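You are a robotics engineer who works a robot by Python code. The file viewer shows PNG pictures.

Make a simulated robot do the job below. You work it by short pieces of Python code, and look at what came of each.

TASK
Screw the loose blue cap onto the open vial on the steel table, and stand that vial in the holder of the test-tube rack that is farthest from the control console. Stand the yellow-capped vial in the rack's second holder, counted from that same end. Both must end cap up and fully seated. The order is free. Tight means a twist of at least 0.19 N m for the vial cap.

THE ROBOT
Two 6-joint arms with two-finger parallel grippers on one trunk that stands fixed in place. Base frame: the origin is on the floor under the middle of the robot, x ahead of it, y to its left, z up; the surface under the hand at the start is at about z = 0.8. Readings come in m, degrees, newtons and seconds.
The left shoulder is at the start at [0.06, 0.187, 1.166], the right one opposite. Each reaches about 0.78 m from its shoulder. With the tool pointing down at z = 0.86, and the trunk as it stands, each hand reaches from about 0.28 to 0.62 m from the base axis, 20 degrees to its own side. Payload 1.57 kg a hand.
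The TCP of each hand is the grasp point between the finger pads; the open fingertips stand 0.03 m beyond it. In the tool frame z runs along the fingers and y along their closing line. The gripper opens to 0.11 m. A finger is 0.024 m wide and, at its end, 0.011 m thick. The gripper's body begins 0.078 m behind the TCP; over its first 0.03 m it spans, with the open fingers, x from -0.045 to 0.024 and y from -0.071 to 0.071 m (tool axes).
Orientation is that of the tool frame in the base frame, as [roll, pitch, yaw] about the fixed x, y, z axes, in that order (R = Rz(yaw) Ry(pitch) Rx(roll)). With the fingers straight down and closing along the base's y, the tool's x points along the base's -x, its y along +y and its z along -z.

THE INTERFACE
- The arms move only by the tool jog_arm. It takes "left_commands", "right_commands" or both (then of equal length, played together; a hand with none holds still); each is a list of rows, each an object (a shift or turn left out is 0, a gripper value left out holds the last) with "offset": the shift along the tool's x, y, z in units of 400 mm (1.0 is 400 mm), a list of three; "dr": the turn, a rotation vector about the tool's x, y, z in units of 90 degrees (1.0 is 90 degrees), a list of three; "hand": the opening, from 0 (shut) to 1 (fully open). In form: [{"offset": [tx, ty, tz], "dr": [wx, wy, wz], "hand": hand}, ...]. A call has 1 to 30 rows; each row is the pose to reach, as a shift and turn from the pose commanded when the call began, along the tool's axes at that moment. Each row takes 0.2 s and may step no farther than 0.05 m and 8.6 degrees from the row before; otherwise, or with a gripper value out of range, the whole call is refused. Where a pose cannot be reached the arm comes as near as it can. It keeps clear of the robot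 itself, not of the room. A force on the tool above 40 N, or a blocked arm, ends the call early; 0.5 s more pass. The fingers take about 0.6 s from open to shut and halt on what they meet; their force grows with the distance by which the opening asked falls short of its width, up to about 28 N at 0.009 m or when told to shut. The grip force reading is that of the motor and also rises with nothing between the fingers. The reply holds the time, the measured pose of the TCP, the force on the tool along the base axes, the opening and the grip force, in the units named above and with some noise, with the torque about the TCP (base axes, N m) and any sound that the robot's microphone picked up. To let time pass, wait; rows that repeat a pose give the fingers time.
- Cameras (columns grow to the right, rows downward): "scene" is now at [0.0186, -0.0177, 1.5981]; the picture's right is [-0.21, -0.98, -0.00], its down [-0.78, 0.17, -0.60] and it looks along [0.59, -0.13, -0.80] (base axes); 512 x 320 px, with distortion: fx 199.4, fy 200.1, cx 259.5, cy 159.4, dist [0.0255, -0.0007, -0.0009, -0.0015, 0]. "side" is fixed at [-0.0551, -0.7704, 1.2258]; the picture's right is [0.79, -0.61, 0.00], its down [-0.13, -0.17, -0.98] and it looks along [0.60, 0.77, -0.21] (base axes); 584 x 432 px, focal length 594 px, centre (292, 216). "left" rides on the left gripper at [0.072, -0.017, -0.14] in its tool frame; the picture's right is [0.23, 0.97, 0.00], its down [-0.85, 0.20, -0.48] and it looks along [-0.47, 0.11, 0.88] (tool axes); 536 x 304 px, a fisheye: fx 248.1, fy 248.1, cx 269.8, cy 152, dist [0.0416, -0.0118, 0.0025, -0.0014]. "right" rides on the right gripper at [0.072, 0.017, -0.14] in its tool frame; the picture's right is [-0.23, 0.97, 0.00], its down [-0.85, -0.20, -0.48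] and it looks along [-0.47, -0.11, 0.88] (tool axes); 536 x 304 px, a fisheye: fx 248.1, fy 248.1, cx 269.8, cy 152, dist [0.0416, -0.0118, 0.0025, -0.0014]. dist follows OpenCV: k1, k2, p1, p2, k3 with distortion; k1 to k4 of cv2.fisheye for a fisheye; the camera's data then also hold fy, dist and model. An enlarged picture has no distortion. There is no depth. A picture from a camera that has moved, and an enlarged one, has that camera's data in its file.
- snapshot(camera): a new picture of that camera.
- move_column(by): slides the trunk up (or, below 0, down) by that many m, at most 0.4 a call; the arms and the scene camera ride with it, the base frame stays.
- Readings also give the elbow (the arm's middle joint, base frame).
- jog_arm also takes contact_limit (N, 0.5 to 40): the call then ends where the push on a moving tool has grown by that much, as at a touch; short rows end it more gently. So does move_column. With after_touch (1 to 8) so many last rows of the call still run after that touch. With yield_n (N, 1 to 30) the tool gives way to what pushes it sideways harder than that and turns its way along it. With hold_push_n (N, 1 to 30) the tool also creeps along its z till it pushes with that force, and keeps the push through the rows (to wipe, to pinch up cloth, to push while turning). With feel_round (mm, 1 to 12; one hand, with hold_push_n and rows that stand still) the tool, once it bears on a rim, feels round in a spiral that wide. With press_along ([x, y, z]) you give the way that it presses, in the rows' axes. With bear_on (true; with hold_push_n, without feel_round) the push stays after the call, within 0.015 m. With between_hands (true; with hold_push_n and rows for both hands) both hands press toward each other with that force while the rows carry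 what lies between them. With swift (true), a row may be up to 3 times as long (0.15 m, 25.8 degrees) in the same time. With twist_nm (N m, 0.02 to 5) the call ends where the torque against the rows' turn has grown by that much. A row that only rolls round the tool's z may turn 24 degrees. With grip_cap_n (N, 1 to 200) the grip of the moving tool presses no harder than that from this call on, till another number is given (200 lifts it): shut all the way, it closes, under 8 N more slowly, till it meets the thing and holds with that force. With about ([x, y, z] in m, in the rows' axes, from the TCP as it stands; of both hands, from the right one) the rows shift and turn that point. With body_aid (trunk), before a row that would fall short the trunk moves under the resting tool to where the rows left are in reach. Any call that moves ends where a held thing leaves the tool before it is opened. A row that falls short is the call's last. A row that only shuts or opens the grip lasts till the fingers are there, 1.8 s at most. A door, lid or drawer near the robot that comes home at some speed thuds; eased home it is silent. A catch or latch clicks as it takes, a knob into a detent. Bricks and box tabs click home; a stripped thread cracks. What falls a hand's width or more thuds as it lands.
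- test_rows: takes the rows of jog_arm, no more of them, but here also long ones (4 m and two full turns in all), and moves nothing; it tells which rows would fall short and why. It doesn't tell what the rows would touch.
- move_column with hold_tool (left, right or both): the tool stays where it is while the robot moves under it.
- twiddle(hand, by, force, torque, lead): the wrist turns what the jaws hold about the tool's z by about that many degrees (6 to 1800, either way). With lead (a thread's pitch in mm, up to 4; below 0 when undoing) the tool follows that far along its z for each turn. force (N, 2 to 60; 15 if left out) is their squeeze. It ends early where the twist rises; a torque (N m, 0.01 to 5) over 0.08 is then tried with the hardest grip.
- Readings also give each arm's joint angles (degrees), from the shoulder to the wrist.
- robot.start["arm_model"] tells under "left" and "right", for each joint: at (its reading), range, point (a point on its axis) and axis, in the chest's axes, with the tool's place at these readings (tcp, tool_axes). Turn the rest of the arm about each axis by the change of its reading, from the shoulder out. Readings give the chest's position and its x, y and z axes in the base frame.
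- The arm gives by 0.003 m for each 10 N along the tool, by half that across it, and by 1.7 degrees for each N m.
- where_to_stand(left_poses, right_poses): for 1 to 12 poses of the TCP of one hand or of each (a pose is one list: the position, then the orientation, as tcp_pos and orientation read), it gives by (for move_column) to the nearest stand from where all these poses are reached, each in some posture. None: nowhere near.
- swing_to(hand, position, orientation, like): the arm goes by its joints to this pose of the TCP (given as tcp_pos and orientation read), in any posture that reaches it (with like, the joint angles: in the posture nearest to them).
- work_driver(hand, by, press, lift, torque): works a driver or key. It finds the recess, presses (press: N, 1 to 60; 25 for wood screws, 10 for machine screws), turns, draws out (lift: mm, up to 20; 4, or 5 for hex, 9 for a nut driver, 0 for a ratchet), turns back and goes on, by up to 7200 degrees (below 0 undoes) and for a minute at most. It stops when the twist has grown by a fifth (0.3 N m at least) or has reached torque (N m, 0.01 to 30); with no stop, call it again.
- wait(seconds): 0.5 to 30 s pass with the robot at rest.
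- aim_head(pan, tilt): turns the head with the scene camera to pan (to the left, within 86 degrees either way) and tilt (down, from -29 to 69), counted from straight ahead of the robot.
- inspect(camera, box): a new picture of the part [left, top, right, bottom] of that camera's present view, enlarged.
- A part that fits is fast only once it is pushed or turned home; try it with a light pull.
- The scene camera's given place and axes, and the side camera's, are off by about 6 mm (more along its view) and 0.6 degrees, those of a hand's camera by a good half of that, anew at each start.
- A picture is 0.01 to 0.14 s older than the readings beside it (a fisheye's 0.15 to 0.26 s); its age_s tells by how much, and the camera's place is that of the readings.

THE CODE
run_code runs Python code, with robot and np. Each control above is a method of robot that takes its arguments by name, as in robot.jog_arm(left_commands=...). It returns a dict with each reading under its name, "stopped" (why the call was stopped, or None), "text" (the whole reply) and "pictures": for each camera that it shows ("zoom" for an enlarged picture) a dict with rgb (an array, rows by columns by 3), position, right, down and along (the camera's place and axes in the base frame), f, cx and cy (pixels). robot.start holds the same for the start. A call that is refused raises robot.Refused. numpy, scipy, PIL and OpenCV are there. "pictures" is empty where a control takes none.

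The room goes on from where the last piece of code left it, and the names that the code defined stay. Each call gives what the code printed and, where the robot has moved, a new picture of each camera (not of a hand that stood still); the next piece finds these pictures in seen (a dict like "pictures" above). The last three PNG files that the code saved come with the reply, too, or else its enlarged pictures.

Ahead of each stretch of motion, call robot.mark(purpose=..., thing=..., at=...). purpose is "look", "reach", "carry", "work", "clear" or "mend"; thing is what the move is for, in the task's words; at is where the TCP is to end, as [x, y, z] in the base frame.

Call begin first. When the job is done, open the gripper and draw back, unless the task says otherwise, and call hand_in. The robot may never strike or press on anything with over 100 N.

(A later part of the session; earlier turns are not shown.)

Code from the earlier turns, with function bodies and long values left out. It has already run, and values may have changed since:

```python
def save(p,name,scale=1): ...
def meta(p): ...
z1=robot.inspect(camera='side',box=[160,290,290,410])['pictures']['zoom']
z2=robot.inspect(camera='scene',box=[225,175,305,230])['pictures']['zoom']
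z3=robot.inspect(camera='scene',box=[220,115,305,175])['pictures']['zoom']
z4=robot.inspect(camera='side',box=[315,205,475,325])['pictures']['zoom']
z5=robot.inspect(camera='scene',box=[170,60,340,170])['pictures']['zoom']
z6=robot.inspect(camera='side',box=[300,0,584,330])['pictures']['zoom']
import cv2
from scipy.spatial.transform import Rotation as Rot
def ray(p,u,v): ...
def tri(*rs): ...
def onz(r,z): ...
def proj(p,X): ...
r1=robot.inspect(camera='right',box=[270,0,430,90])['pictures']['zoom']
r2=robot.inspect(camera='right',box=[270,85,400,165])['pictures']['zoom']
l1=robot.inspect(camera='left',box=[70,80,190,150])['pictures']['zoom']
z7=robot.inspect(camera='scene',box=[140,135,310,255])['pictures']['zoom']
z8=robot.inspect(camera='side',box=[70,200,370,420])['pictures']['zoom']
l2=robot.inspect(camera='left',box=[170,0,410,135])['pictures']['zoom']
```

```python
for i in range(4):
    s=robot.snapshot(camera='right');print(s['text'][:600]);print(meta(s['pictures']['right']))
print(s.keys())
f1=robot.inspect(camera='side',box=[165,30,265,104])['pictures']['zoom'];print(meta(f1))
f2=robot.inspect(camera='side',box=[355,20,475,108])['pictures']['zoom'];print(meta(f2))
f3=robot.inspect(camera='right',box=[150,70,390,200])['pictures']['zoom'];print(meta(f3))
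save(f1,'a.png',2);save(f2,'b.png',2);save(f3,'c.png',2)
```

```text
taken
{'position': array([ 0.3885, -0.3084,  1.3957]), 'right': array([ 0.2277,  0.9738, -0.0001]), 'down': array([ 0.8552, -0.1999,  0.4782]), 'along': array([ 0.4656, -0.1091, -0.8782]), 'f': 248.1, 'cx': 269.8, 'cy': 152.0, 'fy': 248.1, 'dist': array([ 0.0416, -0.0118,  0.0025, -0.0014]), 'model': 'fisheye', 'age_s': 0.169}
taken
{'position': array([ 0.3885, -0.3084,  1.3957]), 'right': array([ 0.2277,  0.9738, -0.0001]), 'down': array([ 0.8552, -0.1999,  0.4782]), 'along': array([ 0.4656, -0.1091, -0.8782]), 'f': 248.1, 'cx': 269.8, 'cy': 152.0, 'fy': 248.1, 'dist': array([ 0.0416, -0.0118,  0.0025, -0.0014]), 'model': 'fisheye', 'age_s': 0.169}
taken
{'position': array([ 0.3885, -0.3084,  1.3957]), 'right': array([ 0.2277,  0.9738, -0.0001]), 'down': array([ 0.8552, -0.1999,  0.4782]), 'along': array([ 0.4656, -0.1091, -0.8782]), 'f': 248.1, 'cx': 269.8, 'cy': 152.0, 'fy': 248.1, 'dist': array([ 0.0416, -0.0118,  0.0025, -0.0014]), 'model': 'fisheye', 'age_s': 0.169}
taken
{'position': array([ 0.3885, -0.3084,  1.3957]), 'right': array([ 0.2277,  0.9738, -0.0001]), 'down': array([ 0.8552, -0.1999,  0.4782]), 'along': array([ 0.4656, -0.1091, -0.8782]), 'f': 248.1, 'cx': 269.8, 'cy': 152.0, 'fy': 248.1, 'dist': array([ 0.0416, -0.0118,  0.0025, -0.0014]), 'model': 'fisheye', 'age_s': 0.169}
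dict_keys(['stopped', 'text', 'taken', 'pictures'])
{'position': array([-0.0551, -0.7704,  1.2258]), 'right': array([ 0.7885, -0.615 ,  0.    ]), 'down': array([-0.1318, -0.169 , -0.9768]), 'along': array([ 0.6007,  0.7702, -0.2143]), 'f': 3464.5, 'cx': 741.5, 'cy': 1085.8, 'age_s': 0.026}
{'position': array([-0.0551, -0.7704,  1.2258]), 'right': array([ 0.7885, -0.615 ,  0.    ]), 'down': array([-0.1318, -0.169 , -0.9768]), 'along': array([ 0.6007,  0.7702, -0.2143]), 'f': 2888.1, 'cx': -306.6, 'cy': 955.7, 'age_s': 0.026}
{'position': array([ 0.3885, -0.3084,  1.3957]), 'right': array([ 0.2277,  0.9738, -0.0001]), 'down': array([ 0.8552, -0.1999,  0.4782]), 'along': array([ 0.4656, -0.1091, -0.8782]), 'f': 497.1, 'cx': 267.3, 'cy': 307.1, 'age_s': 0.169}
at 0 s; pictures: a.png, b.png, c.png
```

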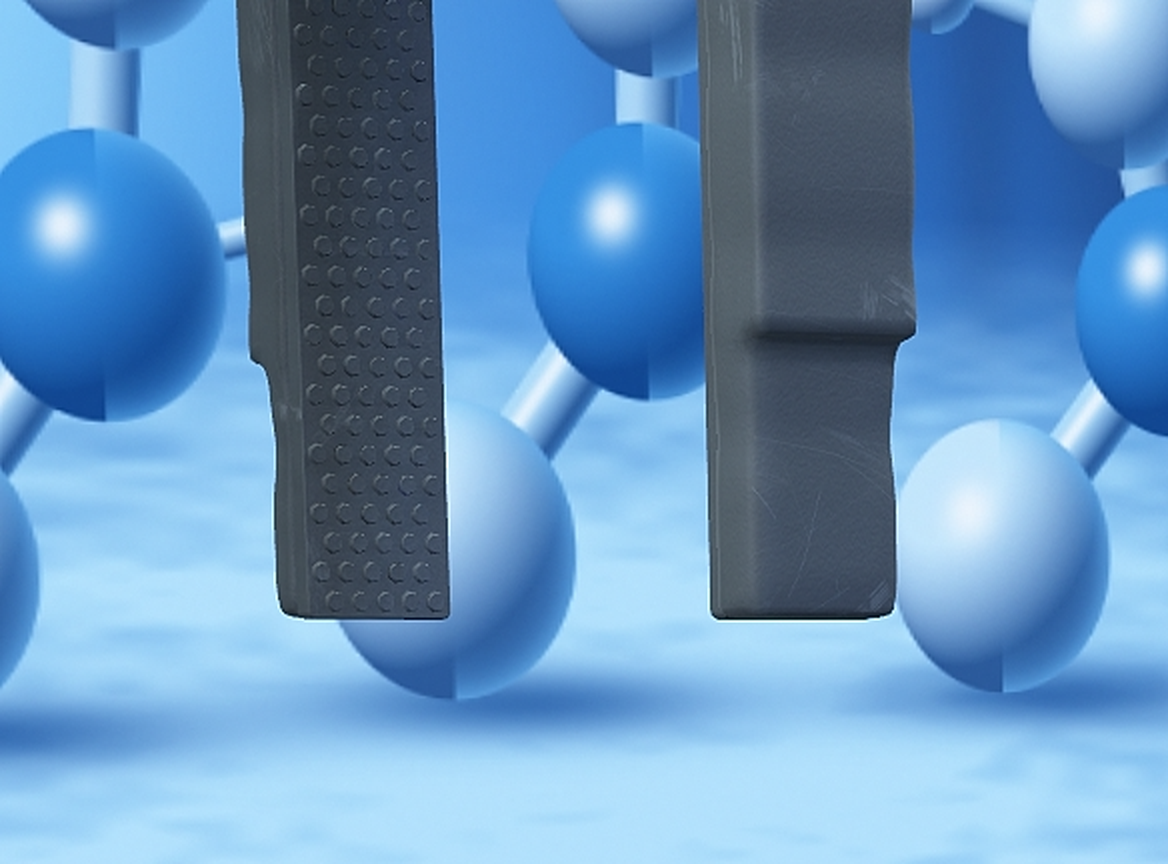

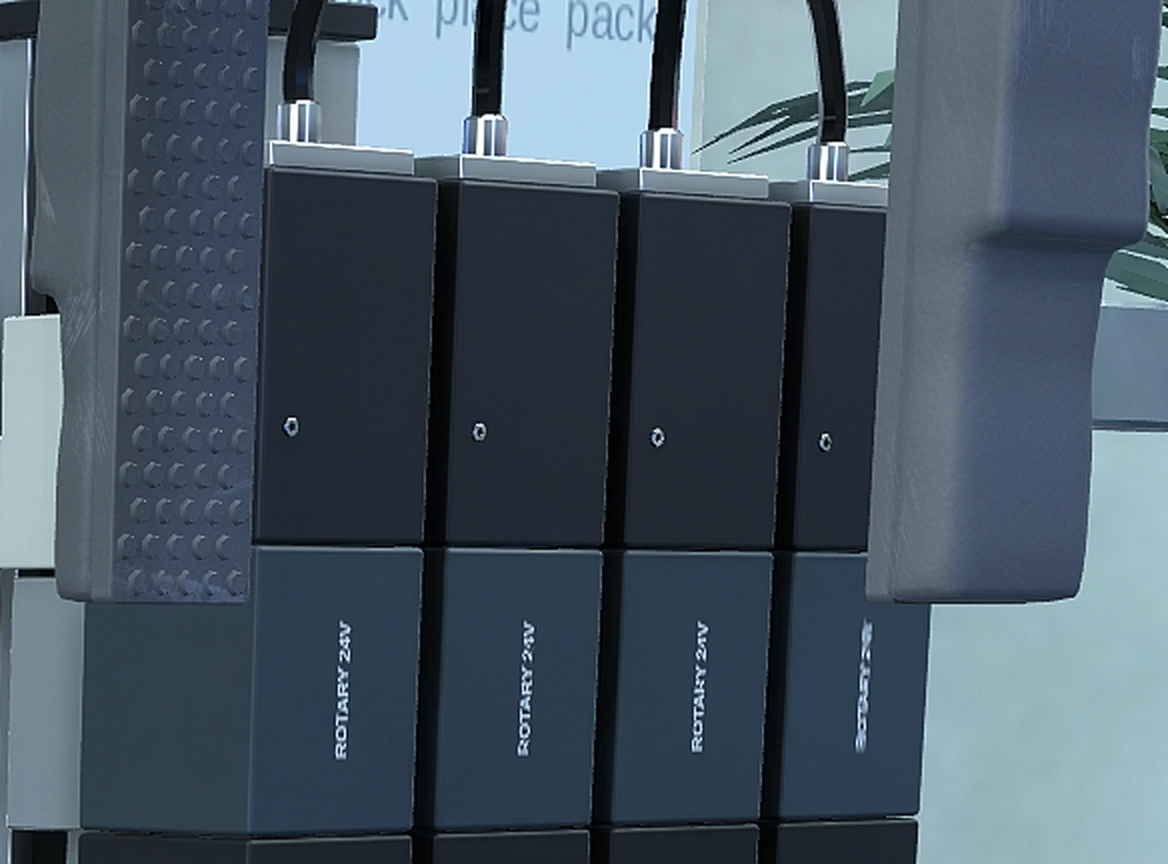

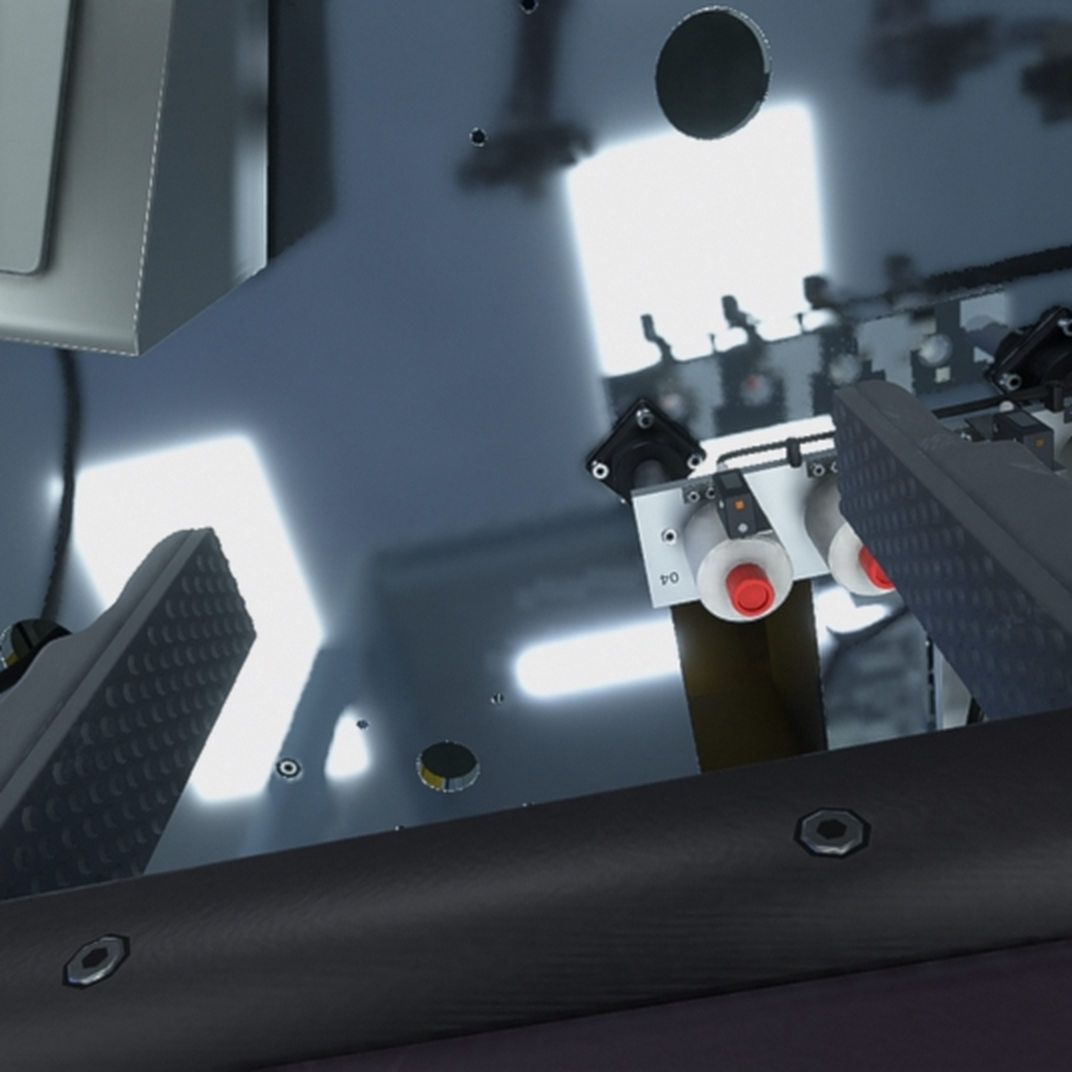

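```python
from scipy.optimize import least_squares
def Rm(o): return Rot.from_euler('xyz',o,degrees=True).as_matrix()
def camR(p): 
    M=np.stack([p['right'],p['down'],p['along']],1);U,_,V=np.linalg.svd(M);return U@V
RD=np.diag([-1.,1,-1])
# nominal hand camera mounts (tool frame)
MOUNT={'right':(np.array([.072,.017,-.14]),RD.T@camR(r1)),'left':(np.array([.072,-.017,-.14]),RD.T@camR(l1))}
# frames: name -> (pos,R,sig_t,sig_r)
FR={'R0':(np.array([.4605,-.3242,1.2545]),RD,.001,.05),'L0':(np.array([.4598,.0962,1.2543]),RD,.001,.05)}
OBS=[] # cam, frame, pic, name,u,v,sig
def ob(cam,fr,p,d,s=2,sig=.7):
    for n,(u,v) in d.items(): OBS.append((cam,fr,p,n,u/s,v/s,sig))
ob('side',None,z1,dict(yt=(362.5,140),bt=(314,312),vt=(140,80),s1=(223,311),s2=(169,329),ha=(240,257),hb=(313,267),hc=(271,307)),1)
ob('scene','S0',z2,dict(yt=(309,125.5),bt=(252.5,190.5),vt=(150.5,210),s1=(186,230),s2=(192.5,264),ha=(125.5,201.5),hb=(157.5,168.5),hc=(194,205),big=(359.5,98.5)),1)
ob('side',None,z4,dict(r4=(900,325),r3=(662,262),h2=(448,283),o4=(741,333),o3=(503,266),o2=(290,205),o1=(98,151.5)),2)
ob('scene','S0',z3,dict(r4=(364.5,69),r3=(290,80),h2=(213.5,107),h1=(136.5,118.5),far=(483,41),fa=(455,80),fb=(425,17)),1)
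ob('right','R0',r1,dict(yt=(446,256),s1=(591,205),s2=(591.5,120),ha=(693,273),hb=(621,353),hc=(568,265),big=(223.5,521.5),h1=(780,1055),o1=(833,946),o2=(635,987),o4=(256,1066)))
ob('right','R0',r2,dict(r4=(402,728),o4=(376,557),o2=(929,442)))
ob('right','R0',f3,dict(far=(448,766),fa=(362,724),fb=(498,698)))
ob('left','L0',l1,dict(r4=(267,600),r3=(496,645),o4=(202,435),o3=(450,487),o2=(690,538),far=(159.5,757.5),fb=(259,679.5),fa=(8,632)))
ob('left','L0',l2,dict(bt=(95,250),s1=(199,256),ha=(262,339),hb=(210,367),hc=(180,288),s3=(751,355),s4=(737,412),big2=(827,503),post=(575,584),s5=(829,630)))
ob('side',None,z8,dict(s3=(159,459),s4=(213,443),big2=(220.5,385),post=(463,88),big=(934,791),s5=(314,342.5)))
ob('scene','S0',z7,dict(s3=(244,544),s4=(240.5,506),big2=(142,482),post=(305,252),s5=(105,406)))
# fix: scene fb is the hole nearer the robot on the left of the far hole
OBS=[o for o in OBS if not(o[0]=='scene' and o[3] in('fa','fb'))]
ob('scene','S0',z5,dict(fb=(773,406),fa=(872,391)))
# fingertip corners: (frame, tool xyz)
TIP={}
for fr in('R0','L0'):
    for sx in(1,-1):
        for sy in(1,-1): TIP[f'{fr}{"+" if sx>0 else "-"}{"+" if sy>0 else "-"}']=(fr,np.array([.012*sx,.055*sy,.03]))
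ob('side',None,f1,{'L0++':(309,618),'L0-+':(450,618)},sig=2)
ob('side',None,f2,{'R0++':(111,602),'R0-+':(248,602)},sig=2)
ob('right','R0',f3,{'R0+-':(213,528),'R0--':(256,634),'R0++':(833,391),'R0-+':(840,512)},sig=1.2)
ob('left','L0',l2,{'L0++':(713,836),'L0-+':(674,927),'L0+-':(178,714),'L0--':(168,818)},sig=1.2)
FR['S0']=(np.zeros(3),np.eye(3),1e-5,1e-4)
TABLE=['s1','s2','ha','hb','hc','big','far','fa','fb','s3','s4','s5','big2']
CAMS=['scene','side','left','right']
KNOWN={}
def rv(v): return Rot.from_rotvec(v).as_matrix()
def campose(cam,fr,p,C,F):
    dt,dR=C[cam]
    if cam in MOUNT:
        P,R=F[fr];t,Rc=MOUNT[cam];pos=P+R@t;Rw=R@Rc
    else:
        pos=np.array(p['position']);Rw=camR(p)
        if fr is not None: pos=pos+F[fr][0];Rw=F[fr][1]@Rw
    return pos+Rw@dt,Rw@dR
def BA(verbose=True):
    global C,F,PT,ZT
    names=sorted({o[3] for o in OBS if o[3] not in TIP}); frs=list(FR)
    X0=[]
    for n in names:
        rs=[ray(o[2],o[4],o[5]) for o in OBS if o[3]==n]
        X0.append(tri(*rs)[0] if len(rs)>1 else onz(rs[0],.8))
    def unpack(x):
        C={c:(x[6*i:6*i+3],rv(x[6*i+3:6*i+6])) for i,c in enumerate(CAMS)};k=24
        F={f:(FR[f][0]+x[k+6*i:k+6*i+3],rv(x[k+6*i+3:k+6*i+6])@FR[f][1]) for i,f in enumerate(frs)};k+=6*len(frs)
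        return C,F,{n:x[k+3*i:k+3*i+3] for i,n in enumerate(names)},x[-1]
    def res(x):
        C,F,PT,zt=unpack(x);r=[];cache={}
        for cam,fr,p,n,u,v,s in OBS:
            if (cam,fr) not in cache: cache[cam,fr]=campose(cam,fr,p,C,F)
            pos,R=cache[cam,fr]
            X=PT[n] if n not in TIP else F[TIP[n][0]][0]+F[TIP[n][0]][1]@TIP[n][1]
            c=R.T@(X-pos);r+=[(c[0]/c[2]*p['f']+p['cx']-u)/s,(c[1]/c[2]*p['f']+p['cy']-v)/s]
        for i,c in enumerate(CAMS):
            k=1 if i<2 else .55
            r+=list(x[6*i:6*i+3]/(np.array([.004,.004,.007])*k))+list(x[6*i+3:6*i+6]/np.radians(.45*k))
        for i,f in enumerate(frs):
            r+=list(x[24+6*i:27+6*i]/FR[f][2])+list(x[27+6*i:30+6*i]/np.radians(FR[f][3]))
        r+=[(PT[n][2]-zt)/.0003 for n in TABLE if n in PT]
        for n,(X,s) in KNOWN.items(): r+=list((PT[n]-X)/s)
        return np.array(r)
    x0=np.concatenate([np.zeros(24+6*len(frs)),np.ravel(X0),[.805]])
    S=least_squares(res,x0,loss='soft_l1',f_scale=2,x_scale=.001)
    C,F,PT,ZT=unpack(S.x);r=res(S.x)
    sd=np.sqrt(np.diag(np.linalg.pinv(S.jac.T@S.jac)))
    if verbose:
        print('table',ZT,sd[-1],'rms',np.sqrt(np.mean(r[:2*len(OBS)]**2)))
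        for i,c in enumerate(CAMS): print(c,S.x[6*i:6*i+3],np.degrees(S.x[6*i+3:6*i+6]))
        for i,f in enumerate(frs): print(f,S.x[24+6*i:27+6*i],np.degrees(S.x[27+6*i:30+6*i]))
        k=24+6*len(frs)
        for i,n in enumerate(names): print(n,PT[n],sd[k+3*i:k+3*i+3])
        for i,o in enumerate(OBS):
            if np.hypot(*r[2*i:2*i+2])>2: print('outl',o[0],o[1],o[3],r[2*i:2*i+2])
BA()
def cal(cam,fr,p):
    pos,R=campose(cam,fr,p,C,F);q=dict(p);q.update(position=pos,right=R[:,0],down=R[:,1],along=R[:,2]);return q
print('rod end',tri(ray(cal('side',None,z8),204,84),ray(cal('left','L0',l2),237.5,200.5),ray(cal('scene','S0',z7),202.5,160)))
print('scanner top',tri(ray(cal('side',None,z8),323,28),ray(cal('left','L0',l2),168,314)))
```

```text
table 0.8026469066637753 0.0015789464078556294 rms 0.5714214761346431
scene [-0.0021 -0.0061  0.0073] [-0.1507  0.2576 -0.3278]
side [0.0022 0.0028 0.0008] [-0.2272 -0.0142 -0.0214]
left [-0.0013  0.0012 -0.0008] [-0.1997 -0.2826  0.1037]
right [-0.0006  0.001   0.0059] [ 0.1147  0.6084 -0.117 ]
R0 [-0.0002  0.001   0.0006] [0.0111 0.0059 0.0134]
L0 [-0.0002 -0.001  -0.0005] [-0.0039 -0.0048 -0.0172]
S0 [0. 0. 0.] [-0.  0.  0.]
big [ 0.4125 -0.2123  0.8026] [0.0013 0.0012 0.0016]
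big2 [0.3762 0.3184 0.8028] [0.0015 0.002  0.0016]
bt [ 0.3506 -0.1138  0.8193] [0.0012 0.0012 0.0016]
fa [ 0.7632 -0.5128  0.8026] [0.0021 0.0021 0.0016]
far [ 0.8124 -0.463   0.8027] [0.0023 0.002  0.0016]
fb [ 0.7627 -0.4135  0.8027] [0.0021 0.0018 0.0016]
h1 [ 0.6187 -0.0664  0.9703] [0.0014 0.0012 0.0017]
h2 [ 0.6189 -0.1289  0.9706] [0.0013 0.0012 0.0013]
ha [ 0.3686 -0.0254  0.8026] [0.0012 0.0012 0.0016]
hb [ 0.3886 -0.0522  0.8025] [0.0012 0.0012 0.0016]
hc [ 0.3556 -0.0724  0.8027] [0.0012 0.0012 0.0016]
o1 [ 0.5688 -0.0675  0.9966] [0.0012 0.0012 0.0012]
o2 [ 0.5686 -0.13    0.9968] [0.001  0.001  0.0011]
o3 [ 0.5686 -0.1924  0.9965] [0.0011 0.001  0.0011]
o4 [ 0.5685 -0.2547  0.9965] [0.0011 0.0011 0.0011]
post [0.4339 0.1515 0.9827] [0.0011 0.0014 0.0013]
r3 [ 0.6184 -0.191   0.9886] [0.0012 0.0011 0.0012]
r4 [ 0.6186 -0.253   0.9887] [0.0012 0.0011 0.0012]
s1 [ 0.3387 -0.0634  0.8026] [0.0012 0.0012 0.0016]
s2 [ 0.3138 -0.0632  0.8027] [0.0012 0.0012 0.0016]
s3 [0.3149 0.2437 0.8026] [0.0014 0.0018 0.0016]
s4 [0.3429 0.247  0.8026] [0.0014 0.0018 0.0016]
s5 [0.4439 0.3517 0.8026] [0.0016 0.0022 0.0016]
vt [ 0.318  -0.0387  0.9002] [0.0012 0.0012 0.0014]
yt [ 0.3513 -0.1498  0.9035] [0.0011 0.0011 0.0014]
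outl right R0 R0+- [ 0.1912 -2.0017]
outl right R0 R0++ [-1.8861 -1.1736]
outl left L0 L0++ [-0.5609 -2.1739]
outl left L0 L0-- [0.5104 2.7289]
rod end (array([0.3763, 0.0925, 0.9678]), [0.001, 0.0003, 0.0012])
scanner top (array([0.4706, 0.0542, 1.0096]), [0.0004, 0.0004])
at 0 s; pictures: none, as the robot has not moved
```

```python
AM=robot.start['arm_model']
CH=np.array([.0017,-.0004,1.1647]);CR=np.array(robot.start['chest axes']).T
def fk(h,q,dz=0,pts=False):
    m=AM[h];R=np.eye(3);t=np.zeros(3);P=[]
    for i in range(7):
        a=np.array(m['axis'][i]);p=np.array(m['point'][i]);P.append(R@p+t)
        if i==2: continue
        Ri=rv(a/np.linalg.norm(a)*np.radians(q[i]-m['at'][i]))
        t=t+R@(p-Ri@p);R=R@Ri
    c=CH+[0,0,dz]
    pos=c+CR@(R@np.array(m['tcp'])+t);Rt=CR@R@np.array(m['tool_axes']).T
    return (pos,Rt,[c+CR@p for p in P]) if pts else (pos,Rt)
IDX=[0,1,3,4,5,6]
def ik1(h,P,R,q0,dz=0):
    rg=np.array(AM[h]['range'])[IDX]
    def full(x): q=np.zeros(7);q[IDX]=x;return q
    def f(x):
        p,r=fk(h,full(x),dz);return np.r_[(p-P)*1000,np.degrees(Rot.from_matrix(r@R.T).as_rotvec())*3]
    S=least_squares(f,np.clip(np.array(q0,float)[IDX],rg[:,0]+.01,rg[:,1]-.01),bounds=(rg[:,0],rg[:,1]),max_nfev=40)
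    return full(S.x),np.linalg.norm(S.fun)
def ik(h,P,R,dz=0,n=8):
    rng=np.random.default_rng(0);rg=np.array(AM[h]['range']);out=[]
    for k in range(n):
        q,e=ik1(h,P,R,AM[h]['at'] if k==0 else rng.uniform(rg[:,0],rg[:,1]+1e-9)*.8,dz)
        if e<.5 and not any(np.abs(q-o).max()<2 for o in out): out.append(q)
    return [o.round(0) for o in out]
def Rz(a): return rv([0,0,np.radians(a)])
def Ry(a): return rv([0,np.radians(a),0])
def tool(yaw,lean,roll=0): # fingers point down, leaned by lean toward heading yaw
    return Rz(yaw)@Ry(-lean)@RD@Rz(roll)
def eul(R): return Rot.from_matrix(R).as_euler('xyz',degrees=True)
for dz in(0,-.05,.05):
  for lean in(10,15,20):
    R=tool(10,lean)
    for nm,X in(('h1hi',[.619,-.066,1.10]),('h1lo',[.619,-.066,.978]),('yel',[.351,-.15,.893]),('v',[.318,-.039,.893])):
        print(dz,lean,nm,ik('right',np.array(X)-.03*R[:,2],R,dz,1))
  print('cap',ik('right',np.array([.351,-.114,.835]),tool(0,0),dz,1),ik('right',np.array([.318,-.039,.94]),tool(0,0),dz,1))
```

```text
0 10 h1hi []
0 10 h1lo [array([-12.,  64.,   0.,  36.,  -0.,  70.,   3.])]
0 10 yel [array([ -7.,  28.,   0., 141.,  21.,   2., -24.])]
0 10 v [array([-33.,  29.,   0., 139., -49.,   5.,  72.])]
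0 15 h1hi [array([-13.,  58.,   0.,  23.,  -1.,  84.,   3.])]
0 15 h1lo [array([-13.,  56.,   0.,  55.,  -1.,  54.,   3.])]
0 15 yel [array([ -6.,  28.,   0., 146.,  -6.,  -9.,   3.])]
0 15 v [array([-36.,  28.,   0., 144.,  49.,  -9., -24.])]
0 20 h1hi [array([-13.,  45.,   0.,  50.,  -1.,  65.,   3.])]
0 20 h1lo [array([-13.,  50.,   0.,  68.,  -1.,  42.,   3.])]
0 20 yel []
0 20 v []
cap [array([-14.,  50.,   0., 124.,  -0.,   6.,  14.])] [array([-30.,  29.,   0., 128.,  -0.,  24.,  30.])]
-0.05 10 h1hi []
-0.05 10 h1lo [array([-12.,  69.,   0.,  14.,  -0.,  87.,   2.])]
-0.05 10 yel [array([ -7.,  17.,   0., 140.,   2.,  14.,  -6.])]
-0.05 10 v [array([-33.,  18.,   0., 138., -15.,  16.,  37.])]
-0.05 15 h1hi []
-0.05 15 h1lo [array([-13.,  53.,   0.,  48.,  -1.,  63.,   3.])]
-0.05 15 yel [array([ -6.,  15.,   0., 145.,  11.,   5., -15.])]
-0.05 15 v [array([-36.,  16.,   0., 143., -42.,  10.,  67.])]
-0.05 20 h1hi [array([-13.,  49.,   0.,  30.,  -1.,  81.,   3.])]
-0.05 20 h1lo [array([-13.,  47.,   0.,  63.,  -1.,  51.,   3.])]
-0.05 20 yel []
-0.05 20 v []
cap [array([-14.,  40.,   0., 127.,  -0.,  14.,  14.])] [array([-30.,  20.,   0., 126.,  -0.,  34.,  30.])]
0.05 10 h1hi []
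0.05 10 h1lo [array([-12.,  67.,   0.,  42.,  -0.,  61.,   3.])]
0.05 10 yel [array([ -7.,  40.,   0., 139.,  -4.,  -9.,   0.])]
0.05 10 v [array([-33.,  40.,   0., 137.,  30.,  -8.,  -7.])]
0.05 15 h1hi [array([-13.,  53.,   0.,  44.,  -1.,  68.,   3.])]
0.05 15 h1lo [array([-13.,  60.,   0.,  58.,  -1.,  47.,   3.])]
0.05 15 yel [array([ -6.,  41.,   0., 144.,  -3., -20.,  -1.])]
0.05 15 v [array([-36.,  41.,   0., 142.,  22., -18.,   4.])]
0.05 20 h1hi [array([-13.,  46.,   0.,  60.,  -1.,  55.,   3.])]
0.05 20 h1lo [array([-13.,  55.,   0.,  70.,  -2.,  35.,   4.])]
0.05 20 yel []
0.05 20 v [array([-38.,  42.,   0., 146.,  20., -28.,   9.])]
cap [array([-14.,  60.,   0., 119.,  -1.,   1.,  15.])] [array([-30.,  38.,   0., 127.,  -0.,  14.,  30.])]
at 0 s; pictures: none, as the robot has not moved
```

```python
V=np.array([.318,-.0387,.8026])
for dz in(0,-.05):
  for yaw in(-80,-65,-50):
    for lean in(45,60,75):
        R=tool(yaw,lean);P=V+[0,0,.05]-.015*R[:,2]
        s=ik('left',P,R,dz,3)
        w=robot.where_to_stand(left_poses=[list(P)+list(eul(R))]) if dz==0 else {}
        print(dz,yaw,lean,s,[ (fk('left',q,dz,True)[2][3].round(2),fk('left',q,dz,True)[2][5].round(2)) for q in s[:1]],w.get('text'))
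```

```text
0 -80 45 [] [] by: 0.0
0 -80 60 [] [] by: 0.0
0 -80 75 [] [] by: 0.0
0 -65 45 [] [] by: 0.0
0 -65 60 [] [] by: 0.0
0 -65 75 [] [] by: 0.0
0 -50 45 [] [] by: -0.6
0 -50 60 [] [] by: 0.1
0 -50 75 [] [] by: 0.1
-0.05 -80 45 [] [] None
-0.05 -80 60 [] [] None
-0.05 -80 75 [] [] None
-0.05 -65 45 [] [] None
-0.05 -65 60 [] [] None
-0.05 -65 75 [] [] None
-0.05 -50 45 [] [] None
-0.05 -50 60 [] [] None
-0.05 -50 75 [] [] None
at 0 s; pictures: scene, side
```

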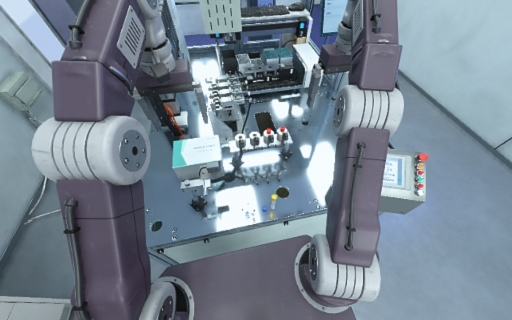

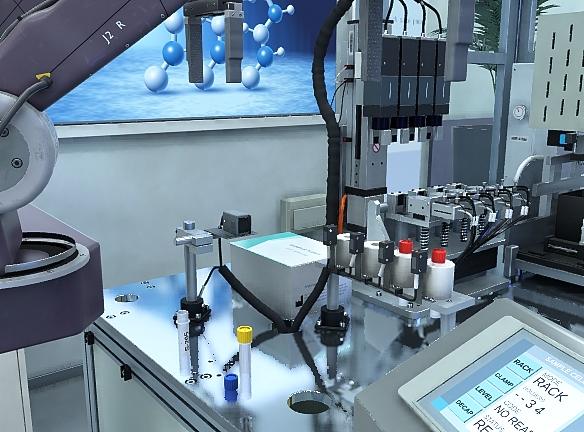

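```python
def ik(h,P,R,dz=0):
    out=[]
    for q4 in(0,-90,90,-150,150):
      for q5 in (70,-35):
        for q6 in (-100,100):
          q,e=ik1(h,P,R,[0,70,0,120,q4,q5,q6],dz)
          if e<.5 and not any(np.abs(q-o).max()<2 for o in out): out.append(q)
    return [o.round(0) for o in out]
import time;t=time.time()
for dz in(0,-.08):
  for yaw in(-90,-78,-65):
    for lean in(45,60,75):
        R=tool(yaw,lean);P=V+[0,0,.05]-.015*R[:,2]
        s=ik('left',P,R,dz)
        print(dz,yaw,lean,s,[ (fk('left',q,dz,True)[2][3].round(2),fk('left',q,dz,True)[2][5].round(2)) for q in s[:1]])
  if time.time()-t>25:break
```

```text
0 -90 45 [array([-10.,  58.,   0., 129., 106.,  47., 170.]), array([-10.,  58.,   0., 129., -74., -47., -10.])] [(array([0.32, 0.14, 1.29]), array([0.32, 0.14, 1.03]))]
0 -90 60 [array([ -1.,  69.,   0., 123.,  98.,  61., 166.])] [(array([0.34, 0.18, 1.24]), array([0.32, 0.18, 0.98]))]
0 -90 75 [array([  5.,  82.,   0., 112.,  89.,  74., 166.])] [(array([0.35, 0.21, 1.17]), array([0.32, 0.21, 0.92]))]
0 -78 45 [array([-12.,  58.,   0., 137., 126.,  53., 162.]), array([-12.,  58.,   0., 137., -54., -53., -18.])] [(array([0.31, 0.13, 1.29]), array([0.28, 0.14, 1.04]))]
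0 -78 60 [array([ -2.,  71.,   0., 132., 115.,  68., 155.])] [(array([0.34, 0.18, 1.23]), array([0.27, 0.18, 0.98]))]
0 -78 75 [array([  5.,  84.,   0., 122., 103.,  80., 154.])] [(array([0.35, 0.21, 1.16]), array([0.27, 0.21, 0.92]))]
0 -65 45 [array([-19.,  60.,   0., 144., 145.,  64., 161.])] [(array([0.31, 0.1 , 1.28]), array([0.24, 0.12, 1.04]))]
0 -65 60 [array([ -8.,  75.,   0., 140., 133.,  83., 151.])] [(array([0.34, 0.15, 1.21]), array([0.23, 0.16, 0.98]))]
0 -65 75 [array([ -0.,  89.,   0., 130., 119.,  93., 145.])] [(array([0.35, 0.19, 1.14]), array([0.21, 0.19, 0.92]))]
-0.08 -90 45 [array([-10.,  40.,   0., 136., -85., -44.,   6.])] [(array([0.27, 0.15, 1.28]), array([0.32, 0.14, 1.03]))]
-0.08 -90 60 [] []
-0.08 -90 75 [array([  5.,  66.,   0., 125.,  88.,  74., 169.])] [(array([0.33, 0.21, 1.17]), array([0.32, 0.21, 0.92]))]
-0.08 -78 45 [array([-12.,  39.,   0., 144., -63., -46.,  -4.])] [(array([0.26, 0.14, 1.29]), array([0.28, 0.14, 1.03]))]
-0.08 -78 60 [array([ -2.,  52.,   0., 143., 112.,  65., 163.])] [(array([0.31, 0.18, 1.23]), array([0.27, 0.18, 0.98]))]
-0.08 -78 75 [array([  5.,  68.,   0., 136., 103.,  79., 156.])] [(array([0.34, 0.21, 1.16]), array([0.26, 0.21, 0.92]))]
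-0.08 -65 45 [] []
-0.08 -65 60 [] []
-0.08 -65 75 [array([ -0.,  73.,   0., 145., 119.,  93., 146.])] [(array([0.34, 0.19, 1.14]), array([0.21, 0.19, 0.92]))]
at 0 s; pictures: none, as the robot has not moved
```

```python
from scipy.spatial.transform import Slerp
from scipy.interpolate import PchipInterpolator
CMD={'right':(F['R0'][0].copy(),RD.copy()),'left':(F['L0'][0].copy(),RD.copy())}
GRIP={'right':1.,'left':1.};LAST=robot.start
def mkrows(h,poses,grips=None):
    P0,R0=CMD[h];rows=[]
    for i,(P,R) in enumerate(poses):
        r={'offset':list(map(float,R0.T@(P-P0)/.4)),'dr':list(map(float,Rot.from_matrix(R0.T@R).as_rotvec()/(np.pi/2)))}
        if grips is not None: r['hand']=float(grips[i])
        rows.append(r)
    return rows
def path(h,way,step=.035,ang=7.,n=None):
    W=[CMD[h]]+[(np.array(P,float),R) for P,R in way]
    d=[max(np.linalg.norm(b[0]-a[0])/step,np.degrees(Rot.from_matrix(a[1].T@b[1]).magnitude())/ang,1e-3) for a,b in zip(W,W[1:])]
    s=np.r_[0,np.cumsum(d)]
    fp=PchipInterpolator(s,[w[0] for w in W]);fr=Slerp(s,Rot.from_matrix([w[1] for w in W]))
    n=n or int(np.ceil(s[-1]))+(2 if s[-1]>2 else 0)
    w=np.minimum(np.minimum(np.arange(1,n+1),np.arange(n,0,-1))/3,1);t=np.minimum(np.cumsum(w)/w.sum(),1)*s[-1]
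    return [(fp(x),fr(x).as_matrix()) for x in t]
def jpath(h,poses,q=None,dz=None,every=1):
    q=np.array(LAST[h+'_joint angles']) if q is None else q
    dz=LAST['chest position'][2]-CH[2] if dz is None else dz
    for i,(P,R) in enumerate(poses):
        q,e=ik1(h,P,R,q,dz)
        if i%every==0 or i==len(poses)-1: print(i,P.round(3),q.round(0),round(e,1))
    return q
LOG=[]
def go(h,poses,g=None,**kw):
    global LAST
    n=len(poses)
    gs=None if g is None else (g if hasattr(g,'__len__') else [g]*n)
    r=robot.jog_arm(**{h+'_commands':mkrows(h,poses,gs)},**kw);LAST=r
    CMD[h]=(poses[-1][0].copy(),poses[-1][1].copy());LOG.append((h,CMD[h],r))
    print(r['text']);print('stopped',r['stopped'],'cmd',CMD[h][0],eul(CMD[h][1]),'err',np.array(r[h+'_tcp_pos'])-CMD[h][0])
    return r
def tip(X,R): return (np.array(X,float)-.03*R[:,2],R)
print('console',tri(ray(cal('right','R0',f3),69,177.5),ray(cal('side',None,z6),472,391)))
for hd in(10,40,55,70):
    R=tool(hd,18);print(hd,ik('right',*tip([.3513,-.1498,.892],R)),ik('right',*tip([.318,-.039,.892],tool(hd+25,18))))
RY=tool(60,18)
pp=path('right',[tip([.3513,-.1498,.94],RY)])
jpath('right',pp)
print(robot.test_rows(right_commands=mkrows('right',pp))['text'])
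```

```text
console (array([ 0.4464, -0.4651,  1.0187]), [0.0038, 0.0038])
10 [] []
40 [array([   4.,   29.,    0.,  145.,  120.,   14., -163.]), array([  4.,  29.,   0., 145., -60., -14.,  17.])] [array([ -18.,   30.,    0.,  143.,  112.,   14., -159.]), array([-18.,  30.,   0., 143., -68., -14.,  21.])]
55 [array([   7.,   30.,    0.,  141.,   89.,   16., -150.]), array([  7.,  30.,   0., 141., -91., -16.,  30.])] [array([ -15.,   31.,    0.,  139.,   82.,   16., -146.]), array([-15.,  31.,   0., 139., -98., -16.,  34.])]
70 [array([   9.,   32.,    0.,  136.,   64.,   20., -141.]), array([   9.,   32.,    0.,  136., -116.,  -20.,   39.])] [array([ -14.,   32.,    0.,  134.,   60.,   21., -139.]), array([ -14.,   32.,    0.,  134., -120.,  -21.,   41.])]
0 [ 0.456 -0.318  1.246] [ 18.  33.   0.  41.   0. 106. -20.] 0.0
1 [ 0.449 -0.307  1.226] [ 18.  26.   0.  57.   1.  96. -24.] 0.0
2 [ 0.438 -0.29   1.198] [ 17.  20.   0.  74.   3.  84. -29.] 0.0
3 [ 0.426 -0.274  1.169] [ 16.  16.   0.  86.   5.  75. -35.] 0.0
4 [ 0.415 -0.257  1.14 ] [ 15.  13.   0.  97.   7.  66. -42.] 0.0
5 [ 0.403 -0.241  1.112] [ 14.  11.   0. 107.   9.  58. -49.] 0.0
6 [ 0.392 -0.224  1.083] [ 13.  11.   0. 115.  13.  50. -57.] 0.0
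7 [ 0.381 -0.207  1.055] [ 12.  11.   0. 122.  17.  42. -66.] 0.0
8 [ 0.369 -0.191  1.026] [ 11.  13.   0. 129.  24.  35. -78.] 0.0
9 [ 0.358 -0.174  0.997] [ 10.  16.   0. 134.  34.  28. -93.] 0.0
10 [ 0.35  -0.163  0.978] [   9.   18.    0.  137.   44.   24. -107.] 0.0
11 [ 0.347 -0.158  0.969] [   8.   20.    0.  139.   50.   22. -115.] 0.0
every row is in reach
at 0 s; pictures: scene, side
```

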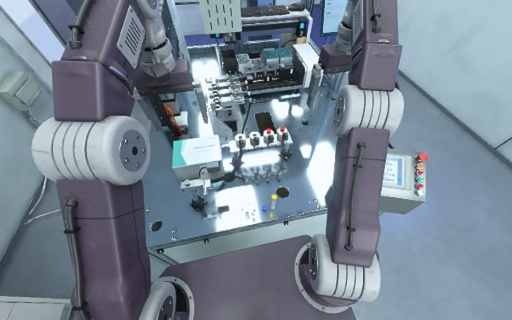

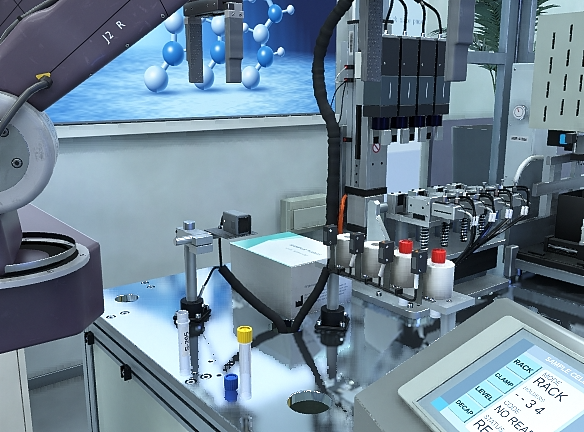

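```python
RY=tool(65,17)
robot.mark(purpose='reach',thing='yellow-capped vial',at=list(tip([.3513,-.1498,.892],RY)[0]))
pp=path('right',[tip([.353,-.156,.97],RY),tip([.3513,-.1498,.922],RY)])
r=go('right',pp,np.interp(np.arange(len(pp)),[0,7],[.95,.4]))
a1=robot.inspect(camera='side',box=[195,270,305,352])['pictures']['zoom']
a2=robot.inspect(camera='right',box=[205,80,345,190])['pictures']['zoom']
a3=robot.inspect(camera='right',box=[130,10,410,210])['pictures']['zoom']
print(meta(a2))
save(a1,'a.png',2);save(a2,'b.png',2);save(a3,'c.png',2)
```

```text
time: 3.8
left_tcp_pos: [0.4595, 0.0956, 1.2552]
left_orientation: [-180.0, 0.0, -180.0]
left_ft_force: [-0.2, 0.2, -0.1]
left_wrist_torque: [-0.01, -0.03, 0.04]
left_finger_gap: 0.11
left_gripper_force: 0.1
left_joint angles: [-12.8, 31.6, 0.0, 41.5, 0.0, 107.0, 12.8]
left_elbow: [0.2324, 0.149, 1.3918]
right_tcp_pos: [0.3456, -0.1585, 0.9522]
right_orientation: [179.8, 16.8, -115.0]
right_ft_force: [0.7, 0.1, -0.9]
right_wrist_torque: [-0.01, -0.08, -0.02]
right_finger_gap: 0.0442
right_gripper_force: 0.0
right_joint angles: [7.8, 24.1, 0.0, 137.7, 51.7, 20.7, -121.9]
right_elbow: [0.2061, -0.2056, 1.4149]
right joints allow a turn about the tool's z of: [290.0, -50.0]
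trunk travel left (down, up): [-0.694, 0.296]
chest position: [0.0013, -0.0, 1.1647]
chest axes: [[1.0, 0.0, -0.0013], [0.0, 1.0, 0.0003], [0.0013, -0.0003, 1.0]]
head pan, tilt: [-12.4, 52.8]
stopped None cmd [ 0.3476 -0.1577  0.9507] [-180.   17. -115.] err [-0.002  -0.0008  0.0015]
{'position': array([ 0.2844, -0.2511,  1.0657]), 'right': array([-0.7909,  0.6082,  0.0672]), 'down': array([0.4695, 0.5326, 0.7042]), 'along': array([ 0.3925,  0.5885, -0.7069]), 'f': 903.4, 'cx': 247.0, 'cy': 334.5, 'age_s': 0.169}
at 4 s; pictures: scene, right, side, a.png, b.png, c.png
```

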